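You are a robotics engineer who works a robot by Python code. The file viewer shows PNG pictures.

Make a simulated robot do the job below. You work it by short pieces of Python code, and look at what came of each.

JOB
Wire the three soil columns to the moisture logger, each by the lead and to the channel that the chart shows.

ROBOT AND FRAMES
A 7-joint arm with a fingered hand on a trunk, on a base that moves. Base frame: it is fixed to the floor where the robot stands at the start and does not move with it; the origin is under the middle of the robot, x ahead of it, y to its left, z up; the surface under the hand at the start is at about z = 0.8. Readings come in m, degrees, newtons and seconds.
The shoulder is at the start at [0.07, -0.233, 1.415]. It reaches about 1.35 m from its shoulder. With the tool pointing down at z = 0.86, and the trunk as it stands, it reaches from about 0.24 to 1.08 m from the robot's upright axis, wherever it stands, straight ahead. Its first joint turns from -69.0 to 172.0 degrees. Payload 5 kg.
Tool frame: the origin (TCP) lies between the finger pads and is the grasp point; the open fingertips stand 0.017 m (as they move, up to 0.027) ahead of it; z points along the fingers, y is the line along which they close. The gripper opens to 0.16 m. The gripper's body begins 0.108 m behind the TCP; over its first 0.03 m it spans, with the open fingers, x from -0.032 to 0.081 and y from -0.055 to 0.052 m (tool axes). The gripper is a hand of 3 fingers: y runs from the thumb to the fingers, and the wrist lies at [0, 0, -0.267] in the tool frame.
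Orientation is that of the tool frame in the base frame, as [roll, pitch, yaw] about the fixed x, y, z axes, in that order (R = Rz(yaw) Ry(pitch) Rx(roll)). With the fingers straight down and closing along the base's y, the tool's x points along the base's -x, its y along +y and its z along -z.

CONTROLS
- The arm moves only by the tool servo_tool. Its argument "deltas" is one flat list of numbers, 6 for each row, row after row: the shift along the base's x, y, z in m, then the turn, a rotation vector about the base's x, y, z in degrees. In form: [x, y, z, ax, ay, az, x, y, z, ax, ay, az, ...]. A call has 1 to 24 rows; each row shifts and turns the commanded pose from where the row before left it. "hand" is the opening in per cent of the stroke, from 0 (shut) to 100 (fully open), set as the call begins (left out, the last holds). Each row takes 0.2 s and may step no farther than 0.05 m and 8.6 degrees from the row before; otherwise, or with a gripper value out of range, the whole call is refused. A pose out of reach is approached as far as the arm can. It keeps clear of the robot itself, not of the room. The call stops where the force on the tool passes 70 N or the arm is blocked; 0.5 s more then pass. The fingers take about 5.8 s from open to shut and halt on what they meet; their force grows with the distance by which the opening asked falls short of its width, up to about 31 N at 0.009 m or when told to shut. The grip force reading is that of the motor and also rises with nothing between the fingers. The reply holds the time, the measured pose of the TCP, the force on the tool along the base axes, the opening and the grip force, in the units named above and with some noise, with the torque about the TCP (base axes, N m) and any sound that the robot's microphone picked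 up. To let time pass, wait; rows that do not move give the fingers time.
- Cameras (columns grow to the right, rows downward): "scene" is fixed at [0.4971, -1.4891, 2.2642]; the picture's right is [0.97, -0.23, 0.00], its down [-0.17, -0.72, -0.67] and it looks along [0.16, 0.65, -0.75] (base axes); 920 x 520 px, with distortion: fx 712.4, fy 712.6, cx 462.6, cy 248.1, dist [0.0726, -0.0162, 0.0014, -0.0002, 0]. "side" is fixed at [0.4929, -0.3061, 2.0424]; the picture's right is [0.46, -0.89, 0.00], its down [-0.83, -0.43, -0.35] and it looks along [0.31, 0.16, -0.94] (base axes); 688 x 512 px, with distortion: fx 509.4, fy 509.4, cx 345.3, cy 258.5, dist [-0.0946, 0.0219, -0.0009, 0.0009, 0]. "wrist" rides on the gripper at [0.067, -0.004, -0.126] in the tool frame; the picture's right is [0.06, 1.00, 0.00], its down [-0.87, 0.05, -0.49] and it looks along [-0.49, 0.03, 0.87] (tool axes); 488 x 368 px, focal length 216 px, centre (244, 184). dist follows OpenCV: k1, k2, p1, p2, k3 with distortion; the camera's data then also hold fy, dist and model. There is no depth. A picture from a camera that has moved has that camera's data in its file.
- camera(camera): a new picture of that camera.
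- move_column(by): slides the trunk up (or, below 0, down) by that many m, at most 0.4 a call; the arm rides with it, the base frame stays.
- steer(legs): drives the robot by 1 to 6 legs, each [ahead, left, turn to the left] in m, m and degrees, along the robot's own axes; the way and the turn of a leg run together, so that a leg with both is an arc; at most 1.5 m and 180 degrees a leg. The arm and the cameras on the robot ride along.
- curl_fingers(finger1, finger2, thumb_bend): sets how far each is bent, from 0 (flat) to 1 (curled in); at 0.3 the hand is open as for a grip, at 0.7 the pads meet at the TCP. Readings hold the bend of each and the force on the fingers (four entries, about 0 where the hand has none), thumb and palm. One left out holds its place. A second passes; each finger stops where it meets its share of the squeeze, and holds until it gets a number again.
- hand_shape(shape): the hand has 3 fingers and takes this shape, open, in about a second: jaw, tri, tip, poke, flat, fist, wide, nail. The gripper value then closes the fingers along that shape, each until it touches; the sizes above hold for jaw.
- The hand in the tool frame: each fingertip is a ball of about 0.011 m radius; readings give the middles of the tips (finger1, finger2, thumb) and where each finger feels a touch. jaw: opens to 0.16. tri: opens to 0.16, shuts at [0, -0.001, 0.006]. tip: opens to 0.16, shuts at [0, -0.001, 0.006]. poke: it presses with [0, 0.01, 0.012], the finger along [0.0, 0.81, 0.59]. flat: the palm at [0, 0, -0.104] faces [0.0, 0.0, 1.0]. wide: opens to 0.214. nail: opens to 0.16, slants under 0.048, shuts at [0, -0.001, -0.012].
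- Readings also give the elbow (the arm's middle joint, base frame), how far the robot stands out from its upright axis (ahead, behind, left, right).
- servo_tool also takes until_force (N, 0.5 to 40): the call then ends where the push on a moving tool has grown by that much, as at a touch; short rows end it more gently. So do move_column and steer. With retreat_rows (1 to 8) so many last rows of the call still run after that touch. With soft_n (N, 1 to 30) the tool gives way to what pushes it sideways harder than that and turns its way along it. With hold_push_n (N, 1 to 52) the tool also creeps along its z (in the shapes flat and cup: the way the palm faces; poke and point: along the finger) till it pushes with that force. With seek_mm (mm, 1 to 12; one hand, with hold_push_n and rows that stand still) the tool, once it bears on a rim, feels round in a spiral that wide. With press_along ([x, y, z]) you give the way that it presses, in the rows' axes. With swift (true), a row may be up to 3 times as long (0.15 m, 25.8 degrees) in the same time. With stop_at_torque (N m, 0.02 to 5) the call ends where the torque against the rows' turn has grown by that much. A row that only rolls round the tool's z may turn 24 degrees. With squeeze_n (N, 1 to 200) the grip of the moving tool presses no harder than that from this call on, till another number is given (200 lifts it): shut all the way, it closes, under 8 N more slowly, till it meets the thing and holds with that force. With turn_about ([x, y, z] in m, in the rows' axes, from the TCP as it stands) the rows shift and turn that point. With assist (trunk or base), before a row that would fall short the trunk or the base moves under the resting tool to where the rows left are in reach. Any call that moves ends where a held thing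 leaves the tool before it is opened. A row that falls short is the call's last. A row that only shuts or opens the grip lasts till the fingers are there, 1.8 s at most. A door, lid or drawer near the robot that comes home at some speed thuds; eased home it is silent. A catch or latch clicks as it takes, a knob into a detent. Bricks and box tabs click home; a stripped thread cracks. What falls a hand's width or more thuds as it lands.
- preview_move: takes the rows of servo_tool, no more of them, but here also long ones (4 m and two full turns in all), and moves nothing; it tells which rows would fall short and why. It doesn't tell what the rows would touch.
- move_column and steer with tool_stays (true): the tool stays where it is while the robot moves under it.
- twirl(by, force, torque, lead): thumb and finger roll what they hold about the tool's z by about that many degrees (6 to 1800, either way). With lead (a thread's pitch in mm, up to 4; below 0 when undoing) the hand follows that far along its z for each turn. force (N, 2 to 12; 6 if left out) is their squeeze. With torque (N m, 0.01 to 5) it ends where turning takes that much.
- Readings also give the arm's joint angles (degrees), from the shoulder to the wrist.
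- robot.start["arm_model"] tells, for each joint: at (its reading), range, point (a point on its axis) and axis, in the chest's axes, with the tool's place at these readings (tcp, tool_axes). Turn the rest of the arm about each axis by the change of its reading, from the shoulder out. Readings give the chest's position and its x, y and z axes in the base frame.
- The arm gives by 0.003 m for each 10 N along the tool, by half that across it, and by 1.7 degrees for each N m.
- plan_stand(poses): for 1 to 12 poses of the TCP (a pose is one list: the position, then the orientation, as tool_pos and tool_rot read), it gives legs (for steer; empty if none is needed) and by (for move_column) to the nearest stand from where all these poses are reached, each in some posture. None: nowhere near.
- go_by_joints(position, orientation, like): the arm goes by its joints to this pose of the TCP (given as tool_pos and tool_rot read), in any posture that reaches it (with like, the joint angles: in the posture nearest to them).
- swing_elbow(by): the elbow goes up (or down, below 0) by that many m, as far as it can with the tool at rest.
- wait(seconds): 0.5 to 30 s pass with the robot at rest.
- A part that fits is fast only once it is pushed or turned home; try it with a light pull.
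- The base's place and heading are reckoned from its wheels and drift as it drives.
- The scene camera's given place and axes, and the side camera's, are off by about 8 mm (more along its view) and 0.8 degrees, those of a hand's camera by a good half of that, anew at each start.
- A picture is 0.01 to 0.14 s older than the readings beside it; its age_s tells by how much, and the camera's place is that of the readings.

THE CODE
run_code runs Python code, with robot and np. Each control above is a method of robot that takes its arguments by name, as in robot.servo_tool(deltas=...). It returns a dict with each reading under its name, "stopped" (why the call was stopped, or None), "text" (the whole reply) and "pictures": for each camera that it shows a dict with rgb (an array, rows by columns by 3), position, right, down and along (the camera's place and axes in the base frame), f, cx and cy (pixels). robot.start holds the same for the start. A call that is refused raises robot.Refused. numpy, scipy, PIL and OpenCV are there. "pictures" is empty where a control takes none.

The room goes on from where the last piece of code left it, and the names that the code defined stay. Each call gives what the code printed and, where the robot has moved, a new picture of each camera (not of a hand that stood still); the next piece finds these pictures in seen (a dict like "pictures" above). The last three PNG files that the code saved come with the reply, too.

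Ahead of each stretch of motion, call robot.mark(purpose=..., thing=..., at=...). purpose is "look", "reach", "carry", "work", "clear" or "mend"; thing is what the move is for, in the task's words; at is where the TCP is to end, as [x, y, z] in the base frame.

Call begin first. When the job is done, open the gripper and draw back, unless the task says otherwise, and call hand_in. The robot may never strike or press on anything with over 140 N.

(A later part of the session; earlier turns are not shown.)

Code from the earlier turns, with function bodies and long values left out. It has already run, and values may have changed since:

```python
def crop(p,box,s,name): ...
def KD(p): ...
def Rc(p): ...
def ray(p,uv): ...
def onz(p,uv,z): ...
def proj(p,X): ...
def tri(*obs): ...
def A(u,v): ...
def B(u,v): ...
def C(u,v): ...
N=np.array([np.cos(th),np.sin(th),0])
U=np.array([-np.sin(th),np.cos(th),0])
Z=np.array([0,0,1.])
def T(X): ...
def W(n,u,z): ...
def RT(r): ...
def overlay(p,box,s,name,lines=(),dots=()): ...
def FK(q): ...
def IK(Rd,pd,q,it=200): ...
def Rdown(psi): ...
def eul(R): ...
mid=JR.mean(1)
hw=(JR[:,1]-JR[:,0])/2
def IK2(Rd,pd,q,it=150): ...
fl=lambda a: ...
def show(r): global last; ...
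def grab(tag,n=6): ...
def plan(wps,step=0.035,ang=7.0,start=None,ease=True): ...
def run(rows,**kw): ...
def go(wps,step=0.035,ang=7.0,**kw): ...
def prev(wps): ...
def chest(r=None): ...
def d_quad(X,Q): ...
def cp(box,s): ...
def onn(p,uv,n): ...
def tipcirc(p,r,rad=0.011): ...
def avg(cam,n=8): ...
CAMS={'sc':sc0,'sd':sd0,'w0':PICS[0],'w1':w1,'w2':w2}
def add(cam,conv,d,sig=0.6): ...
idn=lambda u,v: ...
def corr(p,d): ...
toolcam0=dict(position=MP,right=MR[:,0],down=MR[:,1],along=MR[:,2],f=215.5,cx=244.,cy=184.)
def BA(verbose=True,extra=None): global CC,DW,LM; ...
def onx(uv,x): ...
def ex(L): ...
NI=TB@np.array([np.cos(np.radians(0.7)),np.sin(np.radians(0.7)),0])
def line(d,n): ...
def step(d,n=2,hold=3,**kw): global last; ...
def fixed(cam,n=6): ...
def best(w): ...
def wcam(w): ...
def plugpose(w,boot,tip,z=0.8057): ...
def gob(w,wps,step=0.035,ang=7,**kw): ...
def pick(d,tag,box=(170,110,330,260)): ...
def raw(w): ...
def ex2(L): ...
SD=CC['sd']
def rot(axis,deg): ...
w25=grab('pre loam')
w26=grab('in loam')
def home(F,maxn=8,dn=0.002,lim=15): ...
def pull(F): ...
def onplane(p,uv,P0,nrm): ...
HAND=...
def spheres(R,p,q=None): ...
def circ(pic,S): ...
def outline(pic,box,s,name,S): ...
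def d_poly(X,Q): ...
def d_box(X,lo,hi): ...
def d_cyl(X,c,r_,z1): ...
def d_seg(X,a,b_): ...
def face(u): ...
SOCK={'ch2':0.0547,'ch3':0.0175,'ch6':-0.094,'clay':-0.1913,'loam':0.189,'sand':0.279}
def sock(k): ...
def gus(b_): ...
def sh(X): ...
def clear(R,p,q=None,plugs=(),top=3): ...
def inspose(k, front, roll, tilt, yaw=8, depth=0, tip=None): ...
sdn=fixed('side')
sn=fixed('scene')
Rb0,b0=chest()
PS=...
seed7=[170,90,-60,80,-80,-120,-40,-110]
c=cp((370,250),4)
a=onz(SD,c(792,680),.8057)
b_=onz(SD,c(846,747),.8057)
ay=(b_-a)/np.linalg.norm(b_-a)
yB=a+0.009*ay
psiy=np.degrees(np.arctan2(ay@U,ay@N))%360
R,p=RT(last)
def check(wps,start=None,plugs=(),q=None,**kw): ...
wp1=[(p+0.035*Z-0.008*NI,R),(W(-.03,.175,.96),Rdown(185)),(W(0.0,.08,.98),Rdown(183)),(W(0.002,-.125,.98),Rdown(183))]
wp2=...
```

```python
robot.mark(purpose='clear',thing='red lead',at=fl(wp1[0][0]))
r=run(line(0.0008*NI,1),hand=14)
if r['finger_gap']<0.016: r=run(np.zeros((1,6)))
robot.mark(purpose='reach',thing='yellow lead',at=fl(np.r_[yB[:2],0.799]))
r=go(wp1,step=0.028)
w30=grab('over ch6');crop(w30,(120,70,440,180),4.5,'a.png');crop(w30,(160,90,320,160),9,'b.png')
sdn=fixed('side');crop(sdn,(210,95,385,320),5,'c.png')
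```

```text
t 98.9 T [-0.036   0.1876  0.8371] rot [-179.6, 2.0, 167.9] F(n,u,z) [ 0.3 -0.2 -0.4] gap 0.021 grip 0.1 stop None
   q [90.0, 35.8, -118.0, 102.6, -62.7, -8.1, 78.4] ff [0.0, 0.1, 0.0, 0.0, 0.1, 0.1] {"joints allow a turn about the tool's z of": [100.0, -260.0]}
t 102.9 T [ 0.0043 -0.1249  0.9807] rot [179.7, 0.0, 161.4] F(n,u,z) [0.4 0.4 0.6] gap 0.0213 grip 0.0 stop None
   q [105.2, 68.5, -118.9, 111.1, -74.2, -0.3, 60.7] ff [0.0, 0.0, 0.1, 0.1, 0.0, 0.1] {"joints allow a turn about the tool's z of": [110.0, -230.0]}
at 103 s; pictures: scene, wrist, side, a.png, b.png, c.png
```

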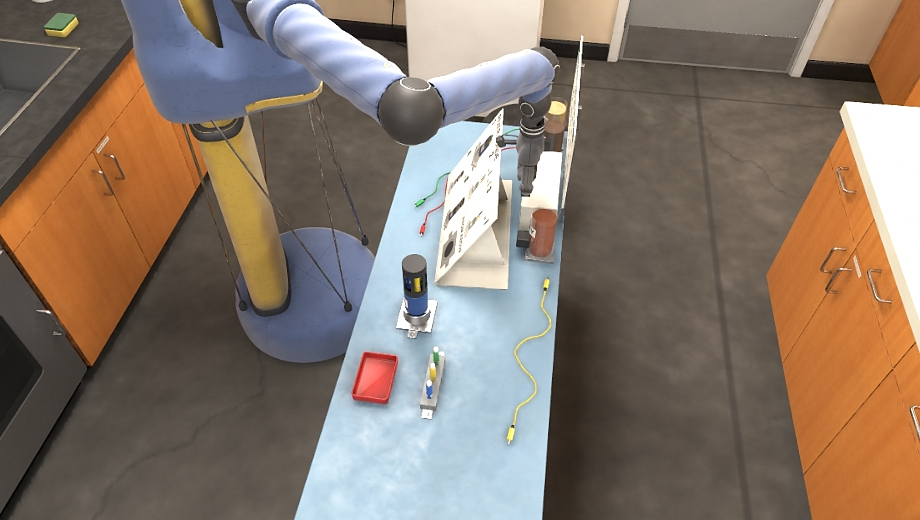

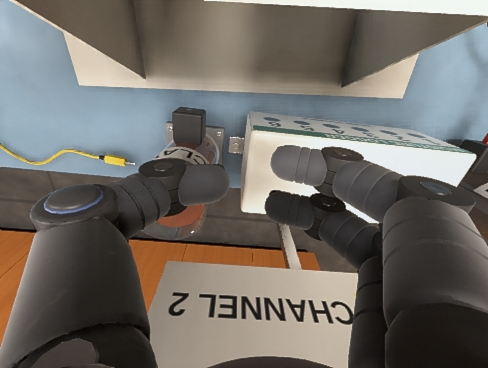

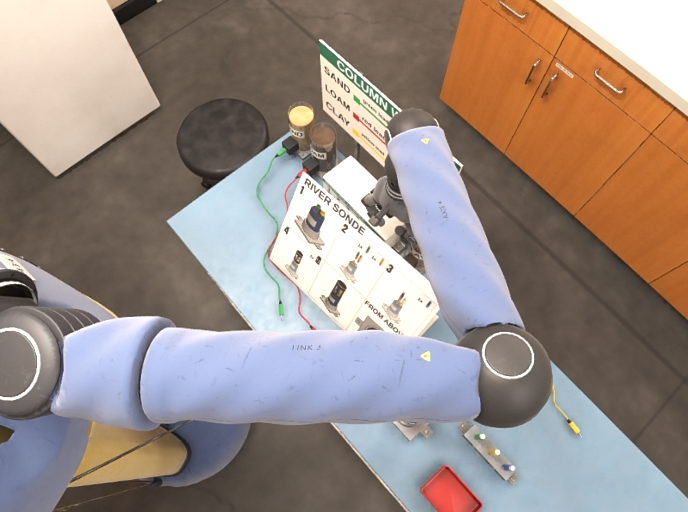

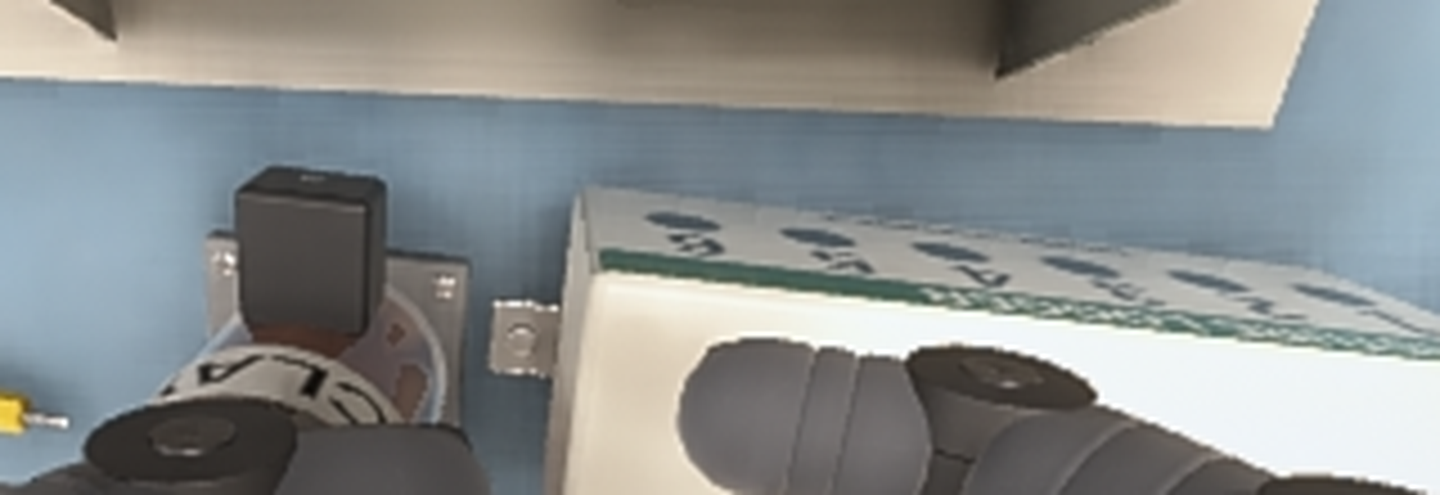

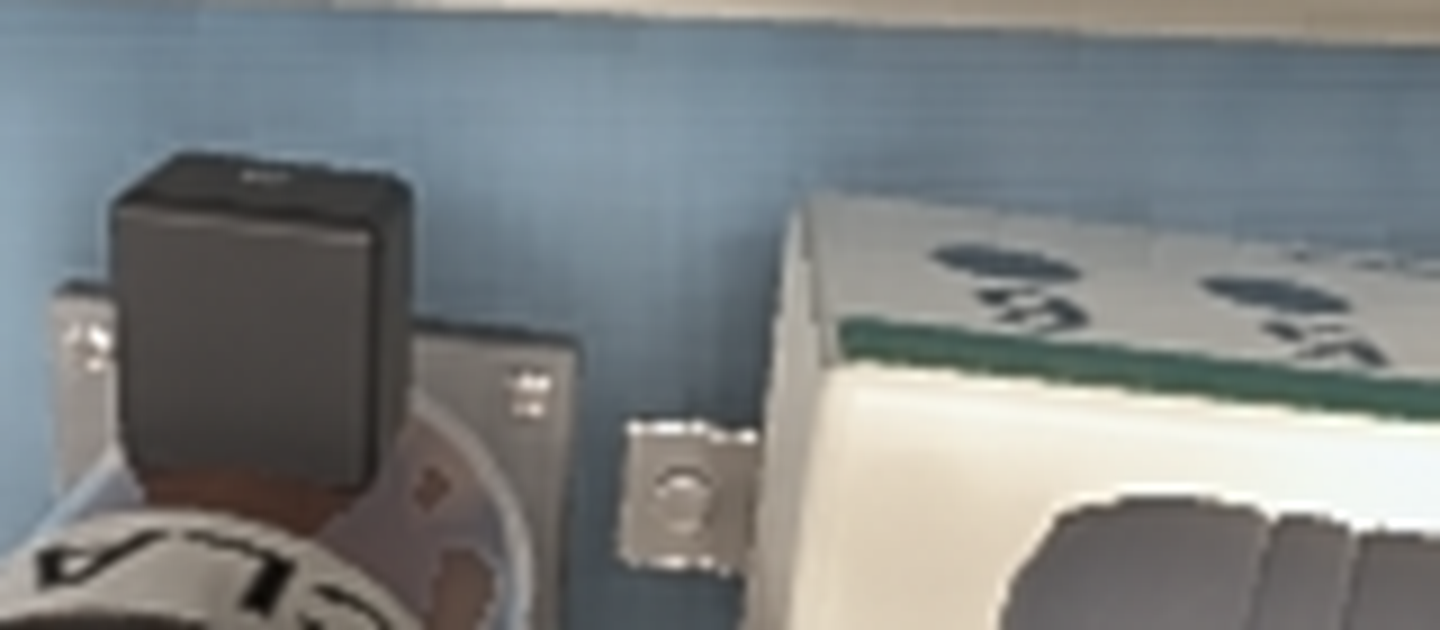

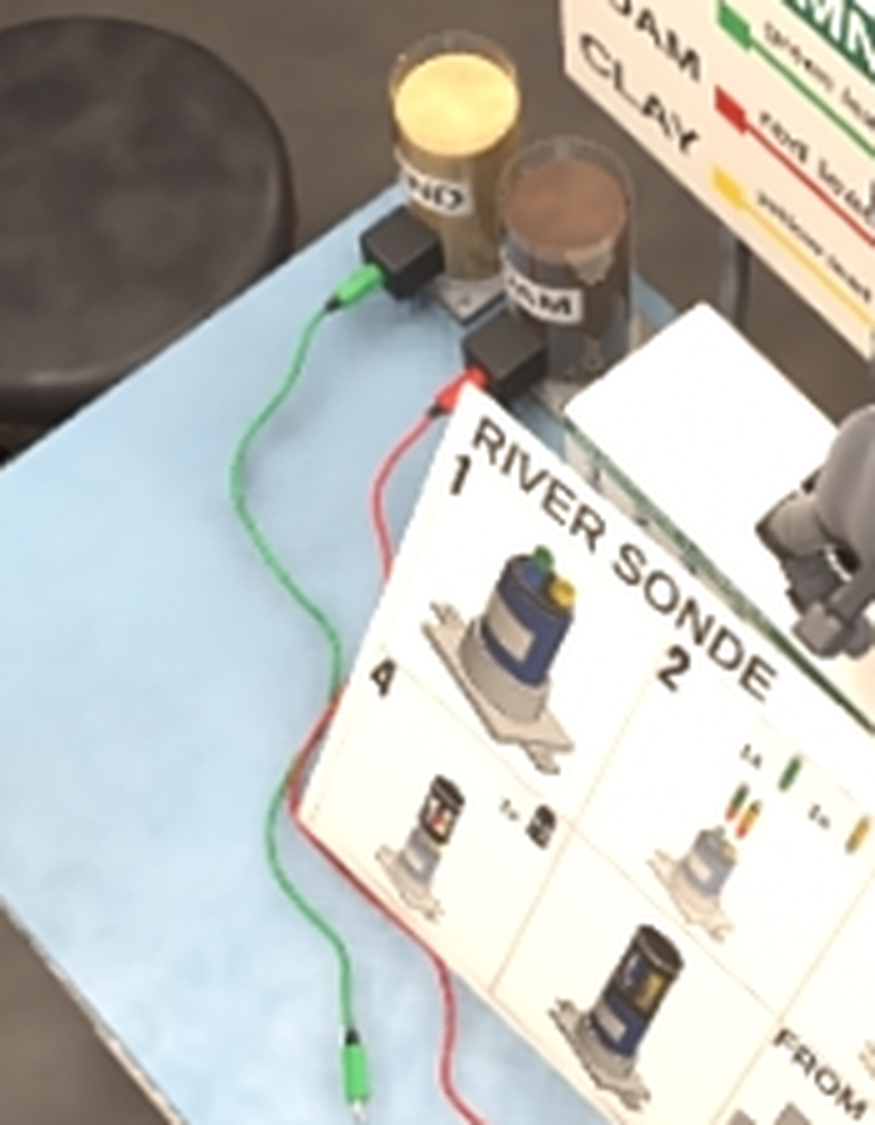

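```python
for k,w in {'w25':w25,'w26':w26,'w30':w30}.items(): CAMS[k]=raw(w)
add('w30',cp((160,90),9),{'S ch6':(1007,263),'S ch5':(1277,296),'S clay':(266,177),'tabR':(684,497)},0.4)
add('w30',cp((120,70),4.5),{'S ch4':(951,252),'S ch3':(1081,268),'S ch2':(1209,282),'S ch1':(1332,296),'gusL':(999,77),'gusR':(115,40),'base LB':(1272,127)},0.5)
add('w24',cp((0,195),14),{'S ch3':(657,439),'S ch4':(60,355)},0.4)
add('w25',cp((190,170),9),{'S loam':(377,541),'scr lL':(639,633),'scr sR':(855,670)},0.4)
add('w26',cp((190,170),9),{'S loam':(443,472),'scr lL':(692,580),'scr lR':(53,470)},0.4)
add('w0',cp((150,0),4),{'tabR':(484,666)});add('sc',B,{'gusR':(497,937)})
def ex3(L):
    S=np.array([L['S ch%d'%i] for i in (1,2,3,4)])
    return np.r_[ex2(L),(np.diff(S,2,axis=0)/0.0002).ravel(),(S[:,2]-L['S loam'][2])/0.0007,(L['S loam'][2]-.8415)/.001]
BA(['S ','gus','logger','poster'],ex3)
TC=corr(toolcam0,DW);SC=CC['sc'];SD=CC['sd']
c=cp((160,90),9)
for k,uv in {'ch5':(1277,296),'ch6':(1007,263),'clay':(266,177)}.items(): print(k,T(onz(CC['w30'],c(*uv),.8415)))
print('clay top',[T(onz(CC['w30'],c(*uv),.8575)) for uv in [(112,205),(378,232)]])
print('poster top',[T(onz(CC['w30'],uv,1.062)) for uv in [(205,0),(487,14)]])
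r=gob(w30,wp2,step=0.032,ang=8)
w31=grab('hover yB');crop(w31,(190,70,310,190),8,'a.png')
```

```text
dw [-0.0032  0.0017  0.0026  0.0001  0.0061 -0.0033] +- [0.0005 0.0005 0.0007 0.0022 0.002  0.0016] rms 0.5269439456967462
S ch1 [-0.0058  0.0904  0.8411] [0.0007 0.0008 0.0007] [('w1', 0.4), ('w30', 0.4)]
S ch2 [-0.0056  0.0534  0.8412] [0.0006 0.0007 0.0006] [('w1', 0.3), ('w10', 0.2), ('w30', 0.1)]
S ch3 [-0.0054  0.0163  0.8414] [0.0006 0.0007 0.0006] [('w30', 0.3), ('w24', 0.2)]
S ch4 [-0.0053 -0.0207  0.8415] [0.0007 0.0008 0.0007] [('w30', 0.1), ('w24', 0.1)]
S loam [-0.0077  0.1889  0.8414] [0.0006 0.0005 0.0006] [('w10', 0.2), ('w1', 0.0), ('w24', 0.0), ('w25', 0.1), ('w26', 0.2)]
S sand [-0.0086  0.279   0.8412] [0.0006 0.0005 0.0006] [('w10', 0.1), ('w1', 0.8), ('w11', 0.2), ('w12', 0.2), ('w15', 0.3)]
gusL [-0.0471 -0.005   0.8015] [0.0007 0.0008 0.0009] [('w24', 0.1), ('sc', 0.2), ('w30', 0.1)]
gusR [-0.0266 -0.2554  0.8023] [0.001  0.0013 0.0024] [('w30', 0.1), ('sc', 0.3)]
logger BL [0.0918 0.1182 0.8988] [0.0016 0.0012 0.0019] [('sc', 0.1), ('sd', 0.3), ('w1', 0.2)]
logger BR [ 0.0961 -0.1177  0.8959] [0.0022 0.0015 0.0034] [('sc', 0.4), ('sd', 0.6), ('w0', 0.2)]
logger FL [-0.0049  0.1162  0.8966] [0.0015 0.0011 0.0019] [('sc', 0.3), ('sd', 0.5), ('w1', 0.2)]
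logger FR [-0.0024 -0.1181  0.8927] [0.0018 0.0017 0.0037] [('sc', 0.3), ('sd', 0.6), ('w0', 0.7)]
poster BL [-0.2356  0.0642  0.8045] [0.0009 0.0011 0.0019] [('sc', 0.8), ('sd', 0.7), ('w0', 0.8), ('w1', 0.6)]
poster BR [-0.198  -0.3547  0.8042] [0.0017 0.0018 0.0041] [('sc', 0.4), ('sd', 0.4)]
poster TL [-0.0853  0.0767  1.0646] [0.0021 0.0027 0.0036] [('sc', 0.1), ('sd', 0.1)]
poster TR [-0.0489 -0.3414  1.061 ] [0.001  0.0011 0.0027] [('sc', 0.1), ('sd', 0.5), ('w0', 0.3)]
ch5 [-0.0045 -0.0575  0.8415]
ch6 [-0.0045 -0.0945  0.8415]
clay [-0.0038 -0.1924  0.8415]
clay top [array([-0.0015, -0.2078,  0.8575]), array([-0.0021, -0.1753,  0.8575])]
poster top [array([-0.0663, -0.1437,  1.062 ]), array([-0.0701, -0.0986,  1.062 ])]
t 108.2 T [ 0.0455 -0.7299  0.8335] rot [-179.7, -0.2, -116.8] F(n,u,z) [ 0.   0.  -0.1] gap 0.0213 grip 0.1 stop None
   q [90.3, 82.0, -129.9, 52.3, -56.3, 22.4, -84.7] ff [0.1, 0.0, 0.0, 0.0, 0.1, 0.1] {"joints allow a turn about the tool's z of": [260.0, -90.0]}
at 108 s; pictures: scene, wrist, side, a.png
```

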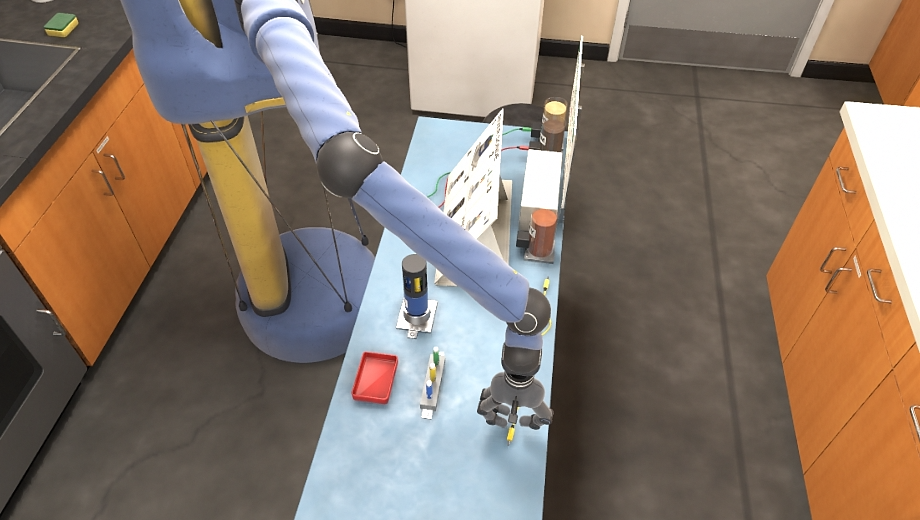

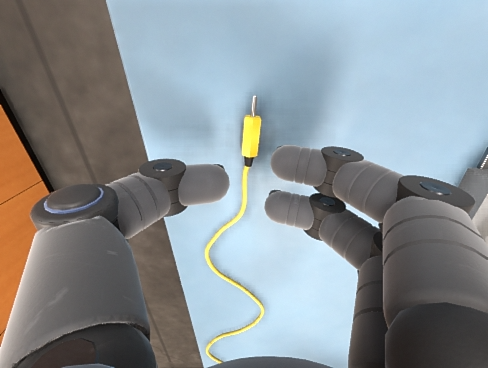

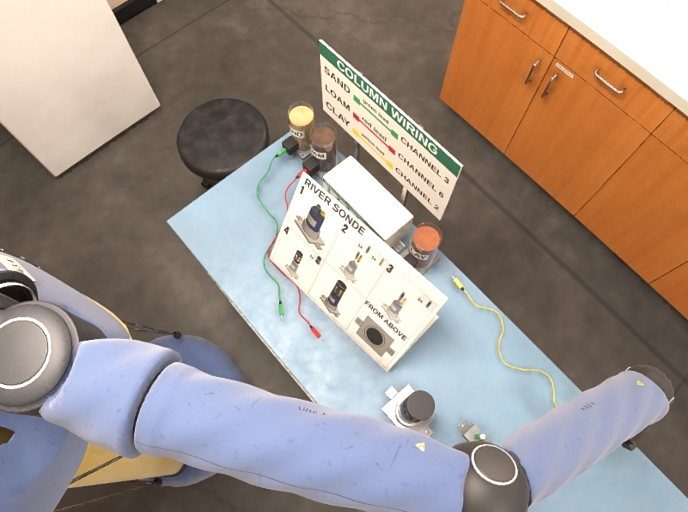

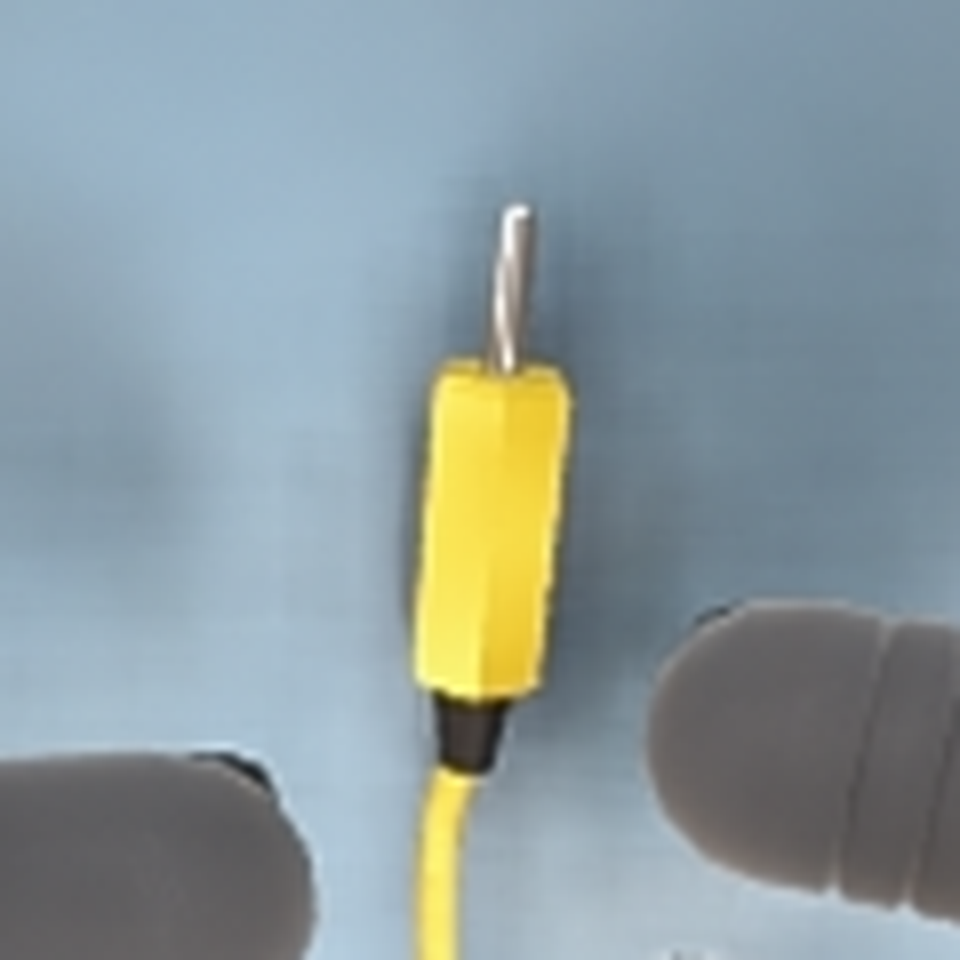

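```python
def face(u): return -0.0055-0.0105*u
SOCK.update({'ch2':.0534,'ch3':.0163,'ch6':-.0945,'clay':-.192})
PQ=T(np.array([LM[k] for k in ('poster TL','poster TR','poster BR','poster BL')]))+[-0.001,0,-0.001]
c=cp((190,70),8);cw=wcam(w31)
g={k:onz(cw,c(*uv),0.8057) for k,uv in {'boot':(464,768),'rear':(478,682),'front':(503,366),'tip':(518,203)}.items()}
ax=g['tip']-g['boot'];ax/=np.linalg.norm(ax);print({k:round((v-g['rear'])@ax,4) for k,v in g.items()})
psi=np.degrees(np.arctan2(ax@U,ax@N))%360;print(psi)
Rk=rot(np.cross(Z,ax),2)@Rdown(psi);print(Rk[:,0])
gp=g['rear']+0.0015*ax
r=gob(w31,[(np.r_[gp[:2],0.8025],Rk)],step=0.013)
w32=grab('at yB');crop(w32,(170,80,330,230),6,'a.png')
```

```text
{'boot': np.float64(-0.0089), 'rear': np.float64(0.0), 'front': np.float64(0.029), 'tip': np.float64(0.0421)}
264.2247719109154
[-0.4595 -0.8875 -0.0349]
t 109.6 T [ 0.0426 -0.7337  0.8029] rot [180.0, 2.1, -117.6] F(n,u,z) [ 0.3 -0.3 -0.6] gap 0.0213 grip 0.0 stop None
   q [78.4, 80.0, -122.1, 47.4, -53.3, 27.9, -84.4] ff [0.0, 0.0, 0.0, 0.0, 0.0, 0.0] {"joints allow a turn about the tool's z of": [280.0, -90.0]}
at 110 s; pictures: scene, wrist, side, a.png
```

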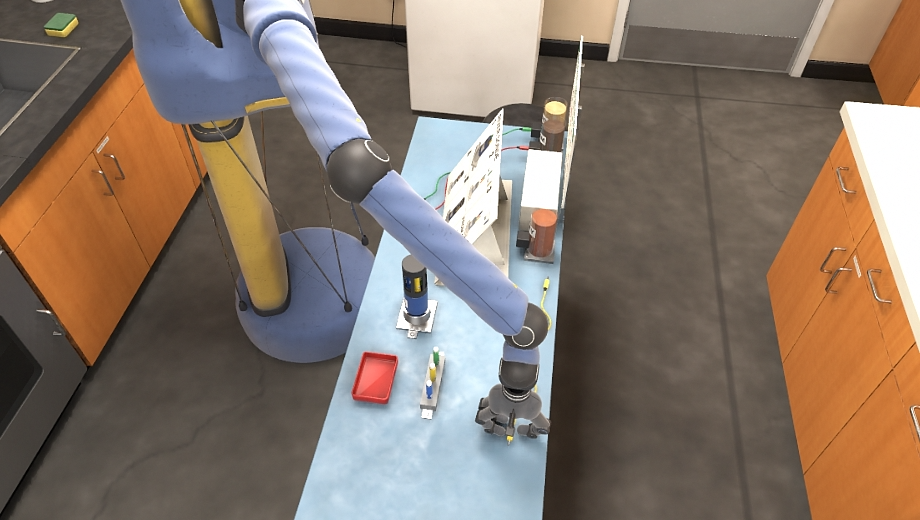

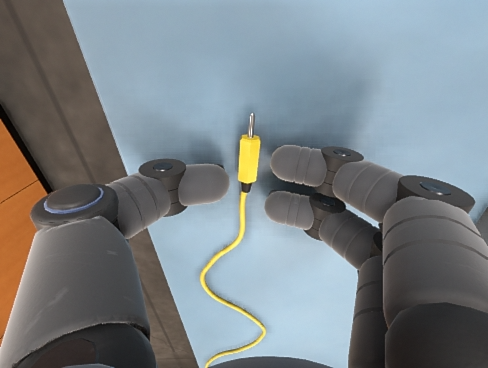

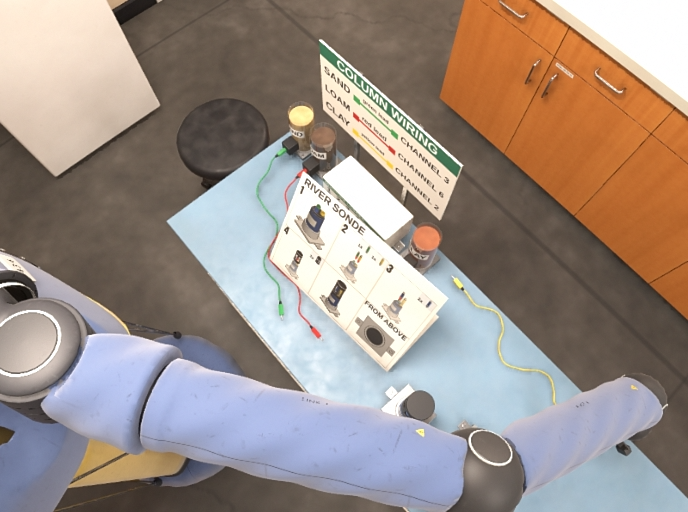

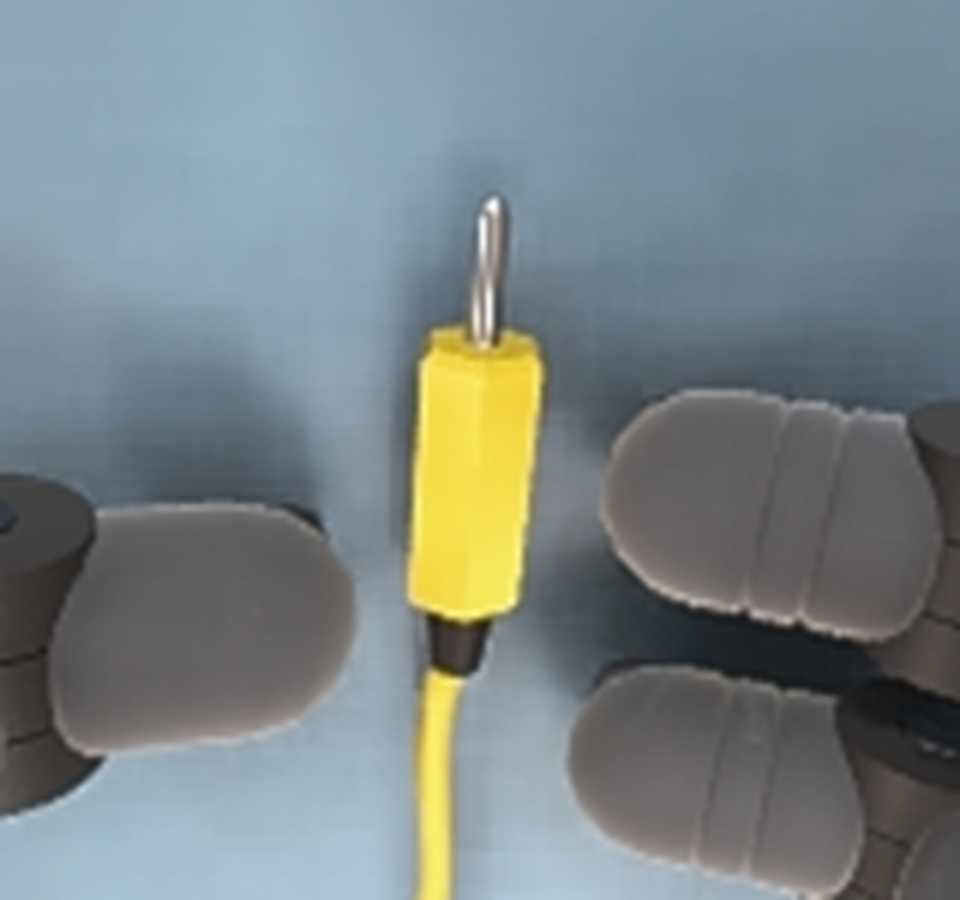

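```python
c=cp((170,80),6);cw=wcam(w32);R,p=best(w32)
g={k:onz(cw,c(*uv),z) for k,(uv,z) in {'boot':((451,668),.8057),'rear':((466,622),.812),'front':((484,343),.8057),'tip':((494,195),.8057)}.items()}
print({k:(R.T@(v-p)).round(4) for k,v in g.items()})
rear=np.mean([g['boot']+0.009*ax,g['rear'],g['front']-0.0285*ax,g['tip']-0.0418*ax],0)
d=rear+0.0015*ax+0.0007*R[:,1]-p;d[2]=0;print(R.T@d)
w33,w34=pick(d,'yB',(170,80,330,230))
s34=fixed('scene');crop(s34,(470,390,560,460),11,'c.png')
```

```text
{'boot': array([-0.0109, -0.002 , -0.0017]), 'rear': array([-0.0013, -0.0011, -0.0084]), 'front': array([ 0.0264, -0.0014, -0.0031]), 'tip': array([ 0.0403, -0.0017, -0.0036])}
[-0.     -0.0008  0.    ]
t 110.8 T [ 0.0455 -0.7366  0.7992] rot [180.0, 2.1, -117.6] F(n,u,z) [0.1 0.3 0.9] gap 0.0213 grip 0.1 stop None
   q [77.5, 79.4, -122.2, 46.4, -52.5, 28.8, -84.2] ff [1.1, 0.0, 0.0, 0.1, 0.0, 0.1] {'touch': [[0.0212, 0.0152, -0.0009], None, None], "joints allow a turn about the tool's z of": [280.0, -90.0]}
t 113.2 T [ 0.0447 -0.7369  0.7985] rot [-180.0, 2.1, -117.7] F(n,u,z) [0.4 0.1 2.1] gap 0.0048 grip 4.9 stop None
   q [77.2, 79.2, -122.2, 46.2, -52.4, 29.0, -84.1] ff [4.6, 1.2, 0.1, 0.0, 4.1, 0.0] {'mean force': [-0.13, 0.6, 2.98], 'touch': [[0.0147, 0.0069, -0.0057], [-0.0117, 0.0047, -0.0078], [0.0016, -0.0059, -0.0071]], "joints allow a turn about the tool's z of": [280.0, -90.0]}
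[[0.0159, 0.012, -0.0122], [-0.0148, 0.0118, -0.0121], [0.0003, -0.0148, -0.0124]]
t 114.4 T [ 0.0444 -0.7348  0.8326] rot [-179.9, 2.2, -117.7] F(n,u,z) [ 1.2  0.3 -0.2] gap 0.0039 grip 4.7 stop None
   q [82.3, 81.5, -121.2, 48.3, -57.7, 25.5, -87.1] ff [1.8, 1.7, 0.0, 0.1, 3.2, 0.0] {'touch': [[0.0139, 0.0034, -0.0077], [-0.0111, 0.004, -0.0036], [0.0038, -0.0057, -0.0055]], "joints allow a turn about the tool's z of": [270.0, -90.0]}
[[0.0154, 0.0113, -0.0125], [-0.0148, 0.011, -0.0121], [0.0, -0.0138, -0.0129]]
at 114 s; pictures: scene, wrist, side, a.png, b.png, c.png
```

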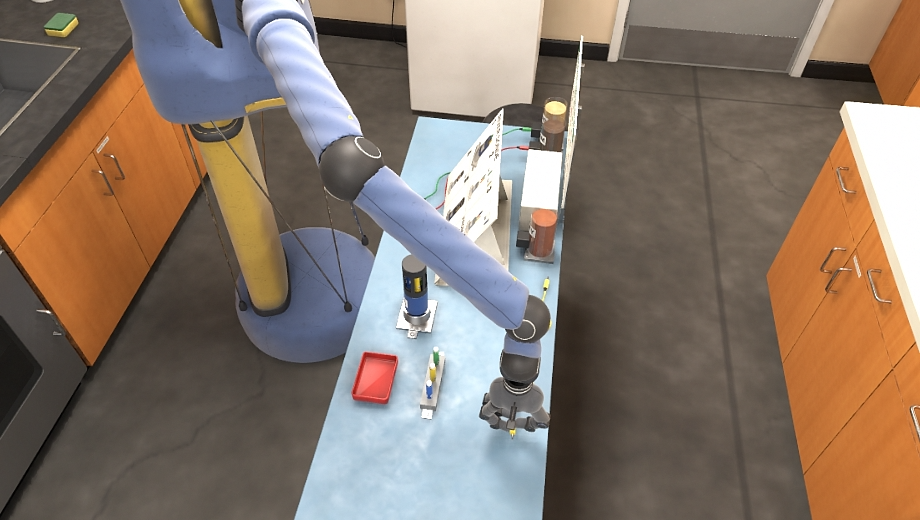

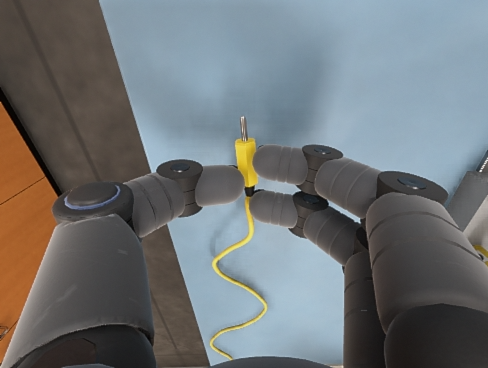

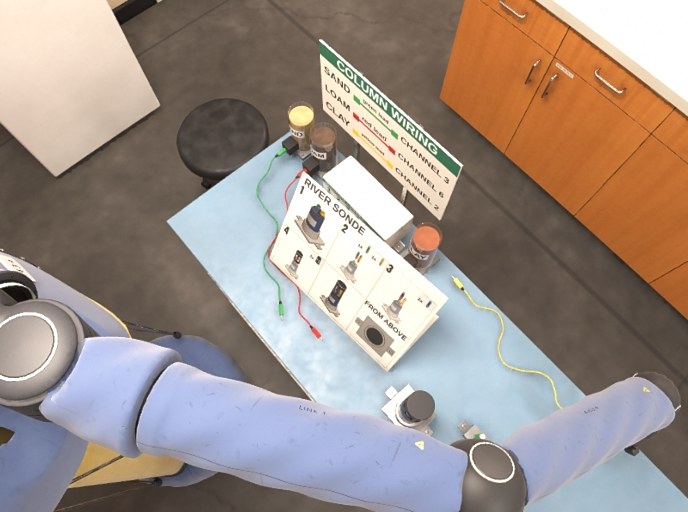

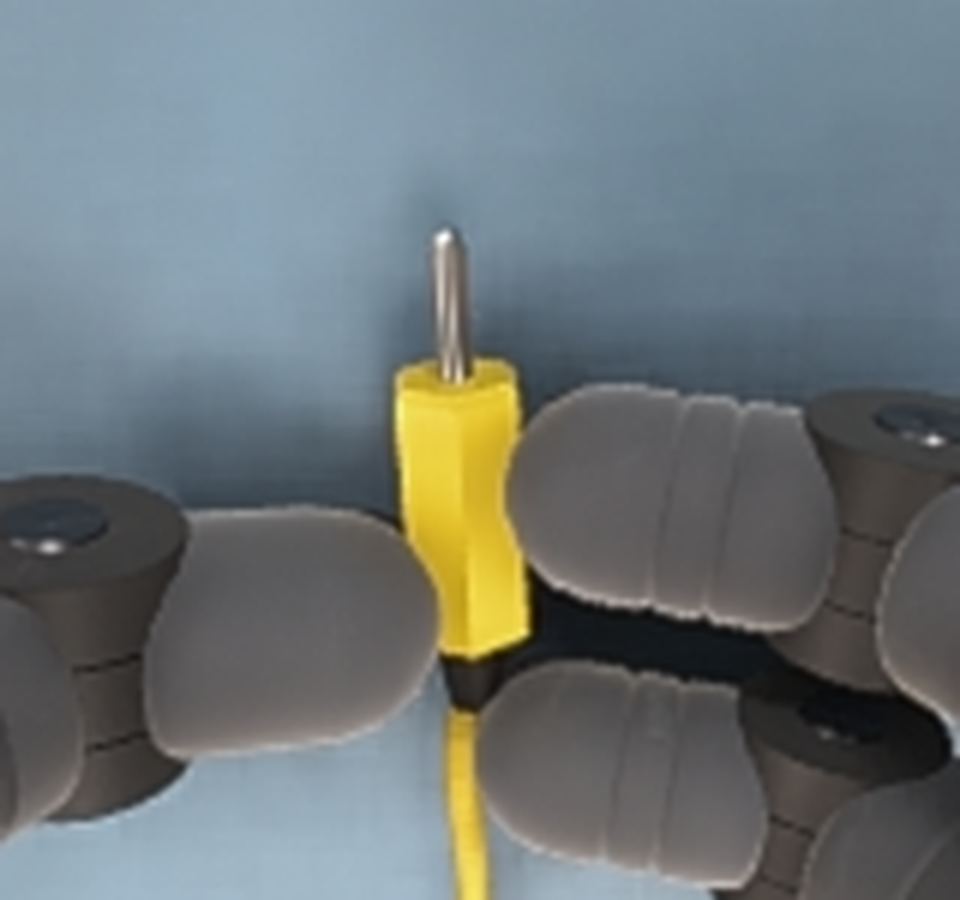

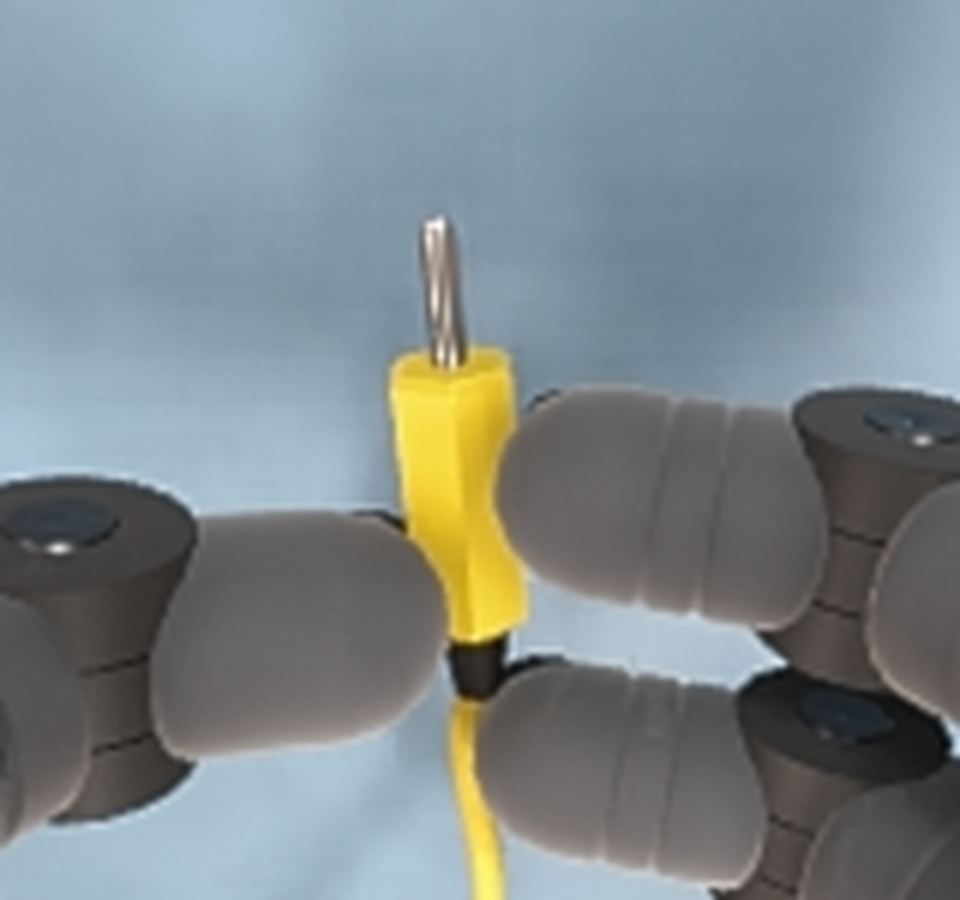

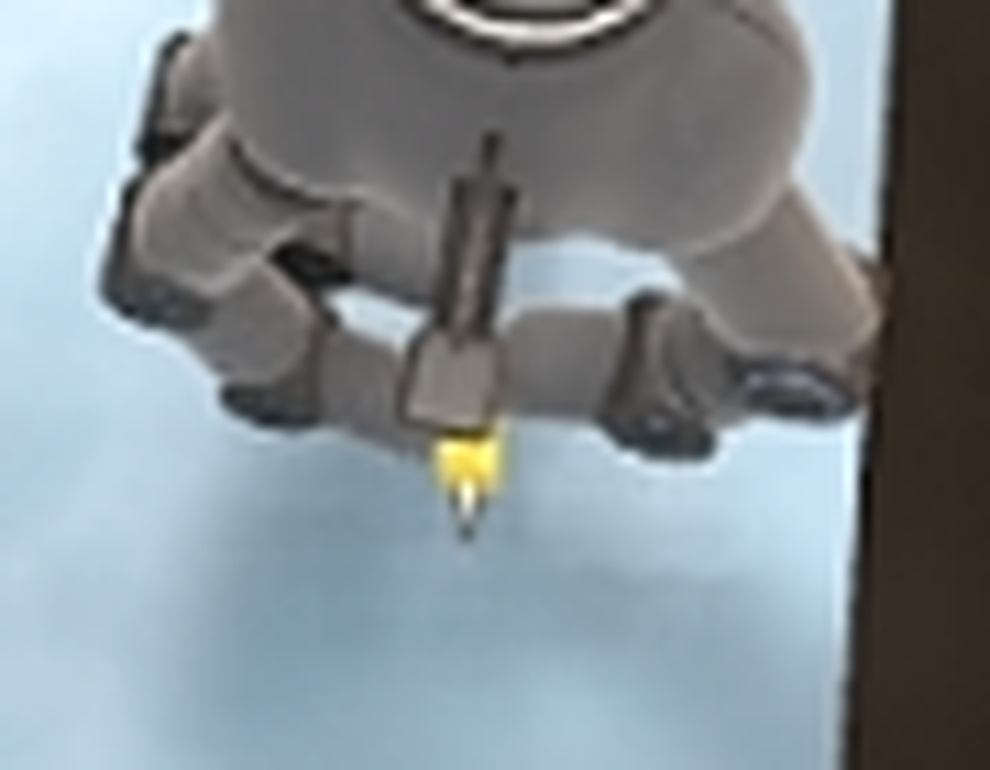

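```python
c=cp((170,80),6);cw=wcam(w33);R,p=best(w33)
print('before',[(R.T@(onz(cw,c(*uv),.8057)-p)).round(4) for uv in [(447,226),(455,381),(470,706)]])
for z in (-.003,-.005,-.007): print(onz(TC,c(436,214),z),onz(TC,c(478,693),z))
R,p=best(w34);X,e=tri((wcam(w34),c(436,214)),(s34,cp((470,390),11)(466,538)));print('tri',R.T@(X-p),e)
tipT=onz(TC,c(436,214),-.005);bootT=onz(TC,c(478,693),-.004)
yawp=np.degrees(np.arctan2(bootT[1]-tipT[1],tipT[0]-bootT[0]));print('yaw',yawp)
for ro in (18,21,24,27):
    for ti in (3,5): print(ro,ti,clear(*inspose('clay',1,ro,ti,yawp,-.002,tipT),top=3),'|',clear(*inspose('clay',1,ro,ti-2,yawp,.0135,tipT),top=4))
```

```text
before [array([ 0.0382, -0.0058, -0.0082]), array([ 0.024 , -0.0041, -0.0077]), array([-0.0128,  0.0002, -0.0063])]
[ 0.0381 -0.0068 -0.003 ] [-0.0132  0.0012 -0.003 ]
[ 0.0385 -0.0068 -0.005 ] [-0.0119  0.001  -0.005 ]
[ 0.0389 -0.0068 -0.007 ] [-0.0107  0.0009 -0.007 ]
tri [ 0.0376 -0.0077 -0.0013] [0.0009 0.0009]
yaw 8.84124195159133
18 3 [(2.8, 'poster', 'neck'), (3.5, 'cols', 'cam'), (10.6, 'gusR', 'f-1')] | [(0.5, 'logger', 'thumb'), (1.1, 'blocks', 'f+1'), (1.6, 'cols', 'cam'), (10.7, 'poster', 'neck')]
18 5 [(0.7, 'cols', 'cam'), (10.3, 'poster', 'neck'), (10.4, 'gusR', 'f-1')] | [(-0.5, 'logger', 'thumb'), (-0.1, 'cols', 'cam'), (0.7, 'blocks', 'f+1'), (12.0, 'gusR', 'f-1')]
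21 3 [(3.8, 'poster', 'neck'), (5.8, 'cols', 'cam'), (13.9, 'gusR', 'f-1')] | [(0.5, 'logger', 'thumb'), (1.1, 'blocks', 'f+1'), (2.5, 'cols', 'cam'), (9.4, 'poster', 'j6')]
21 5 [(3.0, 'cols', 'cam'), (11.2, 'poster', 'neck'), (13.7, 'gusR', 'f-1')] | [(-0.3, 'logger', 'thumb'), (0.5, 'cols', 'cam'), (0.7, 'blocks', 'f+1'), (15.4, 'gusR', 'f-1')]
24 3 [(1.9, 'poster', 'j6'), (9.3, 'cols', 'cam'), (15.5, 'logger', 'thumb')] | [(0.6, 'logger', 'thumb'), (1.1, 'blocks', 'f+1'), (5.3, 'cols', 'cam'), (7.8, 'poster', 'j6')]
24 5 [(6.7, 'cols', 'cam'), (9.8, 'poster', 'j6'), (14.0, 'logger', 'thumb')] | [(-0.0, 'logger', 'thumb'), (0.6, 'blocks', 'f+1'), (3.4, 'cols', 'cam'), (15.9, 'poster', 'j6')]
27 3 [(-0.0, 'poster', 'j6'), (13.6, 'cols', 'cam'), (15.7, 'logger', 'thumb')] | [(0.7, 'logger', 'thumb'), (1.1, 'blocks', 'f+1'), (6.5, 'poster', 'j6'), (9.4, 'cols', 'cam')]
27 5 [(8.0, 'poster', 'j6'), (11.3, 'cols', 'cam'), (14.2, 'logger', 'thumb')] | [(0.2, 'logger', 'thumb'), (0.6, 'blocks', 'f+1'), (7.8, 'cols', 'cam'), (14.7, 'poster', 'j6')]
at 114 s; pictures: none, as the robot has not moved
```

```python
HAND0=list(HAND)
tipT=onz(TC,c(436,214),-.004)
HAND=HAND0+[(bootT,bootT+0.72*(tipT-bootT)-np.array([.006,0,0]),.006,'plug'),(bootT,tipT-np.array([.002,0,0]),.002,'pin')]
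def RI(front,roll,tilt,yaw): return inspose('clay',front,roll,tilt,yaw)[0]
Rc_,pc_=inspose('clay',1,25,4.5,yawp,-.003,tipT)
wpa=[(W(.02,-.56,.895),rot(NI,-6)@Rdown(315)),(W(.012,-.40,.91),RI(1,15,3,yawp)),(W(-.003,-.285,.908),RI(1,21,3,yawp))]
wpb=[(W(-.022,-.215,.895),RI(1,25,4,yawp)),(pc_+0.022*Z,RI(1,25,6,yawp)),(pc_,Rc_)]
print(T(pc_));check(wpa);check(wpb,start=(wpa[-1][1],wpa[-1][0]),q=[92,68,-128,100,-76,-10,-110]);prev(wpa+wpb+[(pc_+0.02*NI,Rc_)])
```

```text
[-0.0455 -0.195   0.8413]
{'table': (27.9, 'plug', [0.044, -0.735, 0.833]), 'poster': (15.8, 'box', [-0.002, -0.289, 0.908]), 'cols': (10.7, 'thumb', [-0.003, -0.285, 0.908]), 'chart': (34.1, 'j5', [-0.001, -0.298, 0.909])} [  95.   69. -118.  103.  -86.  -13. -114.]
{'cols': (9.8, 'thumb', [-0.003, -0.279, 0.908]), 'poster': (6.9, 'j6', [-0.045, -0.195, 0.841]), 'chart': (21.6, 'cam', [-0.009, -0.248, 0.905]), 'gusR': (16.9, 'f-1', [-0.021, -0.217, 0.896]), 'blocks': (3.0, 'pin', [-0.045, -0.195, 0.855]), 'logger': (5.5, 'thumb', [-0.031, -0.205, 0.887]), 'table': (25.3, 'thumb', [-0.045, -0.195, 0.841])} [  92.   56. -126.  104.  -81.  -12. -100.]
every row is in reach
fingertips at the last pose, as now bent (base frame): [[0.937, -0.239, 0.856], [0.911, -0.224, 0.856], [0.935, -0.211, 0.846]]
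at 114 s; pictures: scene, wrist, side
```

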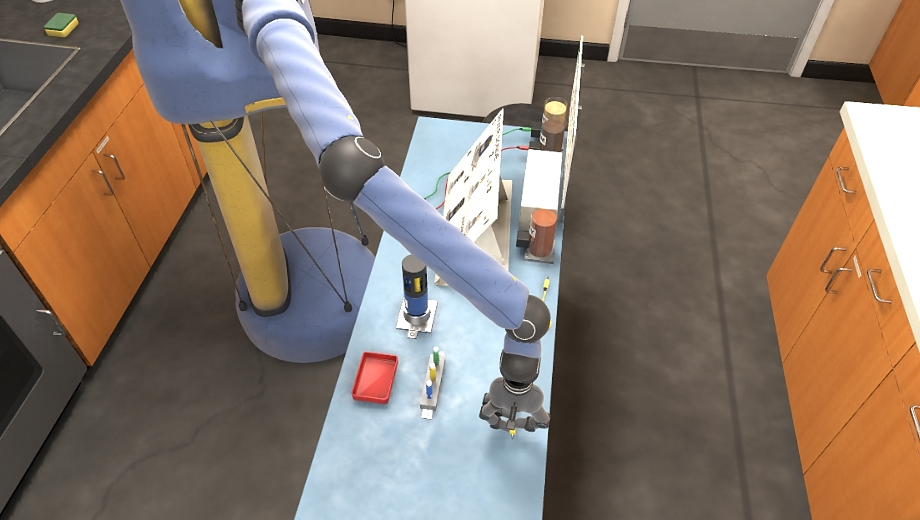

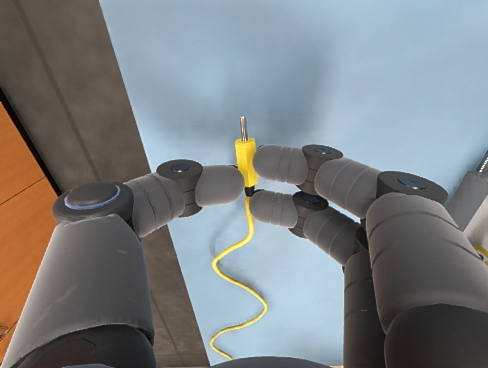

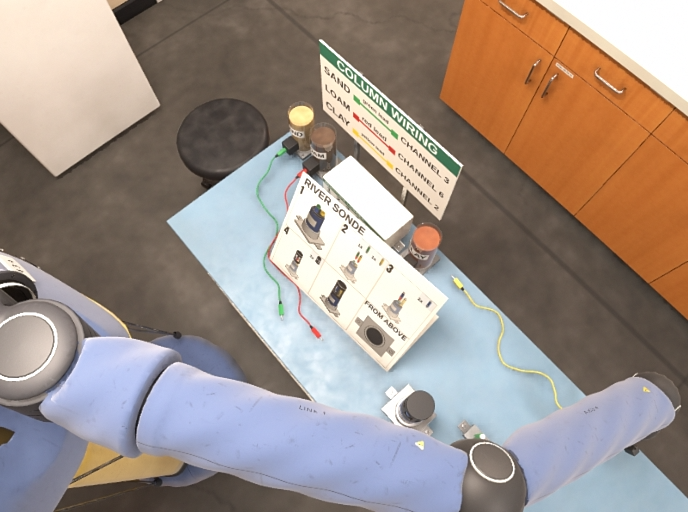

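```python
robot.mark(purpose='carry',thing='yellow lead',at=fl(pc_))
r=show(robot.move_column(by=0.06))
wpa=[(W(.01,-.56,.905),rot(NI,-6)@Rdown(315)),(W(.008,-.40,.91),RI(1,14,3,yawp)),(W(-.004,-.30,.91),RI(1,20,3,yawp))]
check(wpa)
r=go(wpa,step=0.026)
w35=grab('mouth');crop(w35,(170,80,330,230),6,'a.png');print(last.get('touch'))
s35=fixed('scene');R,p=best(w35);overlay(s35,(485,200,575,290),11,'c.png',[],[(p+R@tipT,(255,0,0))])
outline(s35,(470,80,600,260),6,'b.png',spheres(R,p,last['joint angles']))
```

```text
t 115.7 T [ 0.045  -0.7355  0.8908] rot [179.8, 2.3, -117.7] F(n,u,z) [-0.3 -0.  -0.4] gap 0.0039 grip 5.5 stop None
   q [82.1, 81.3, -121.3, 48.1, -57.7, 25.8, -87.2] ff [1.7, 1.7, 0.1, 0.0, 3.3, 0.1] {'touch': [[0.0136, 0.0032, -0.0067], [-0.0117, 0.0037, -0.004], [0.0033, -0.006, -0.0056]]}
{'poster': (12.3, 'box', [-0.004, -0.3, 0.91]), 'cols': (17.7, 'thumb', [-0.004, -0.3, 0.91]), 'chart': (36.6, 'j5', [-0.004, -0.3, 0.91])} [  91.   68. -121.   99.  -78.  -14. -117.]
t 120.6 T [-0.0055 -0.2985  0.9122] rot [160.2, 0.1, -28.9] F(n,u,z) [ 0.4 -0.3 -0.7] gap 0.0036 grip 4.7 stop None
   q [91.2, 68.7, -120.2, 100.8, -79.0, -14.4, -116.2] ff [1.7, 2.3, 0.0, 0.0, 3.7, 0.1] {'touch': [[0.013, 0.0032, -0.0071], [-0.0094, 0.0048, -0.004], [0.0031, -0.0061, -0.0059]], "joints allow a turn about the tool's z of": [290.0, -60.0]}
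[[0.013, 0.0032, -0.0071], [-0.0094, 0.0048, -0.004], [0.0031, -0.0061, -0.0059]]
at 121 s; pictures: scene, wrist, side, a.png, c.png, b.png
```

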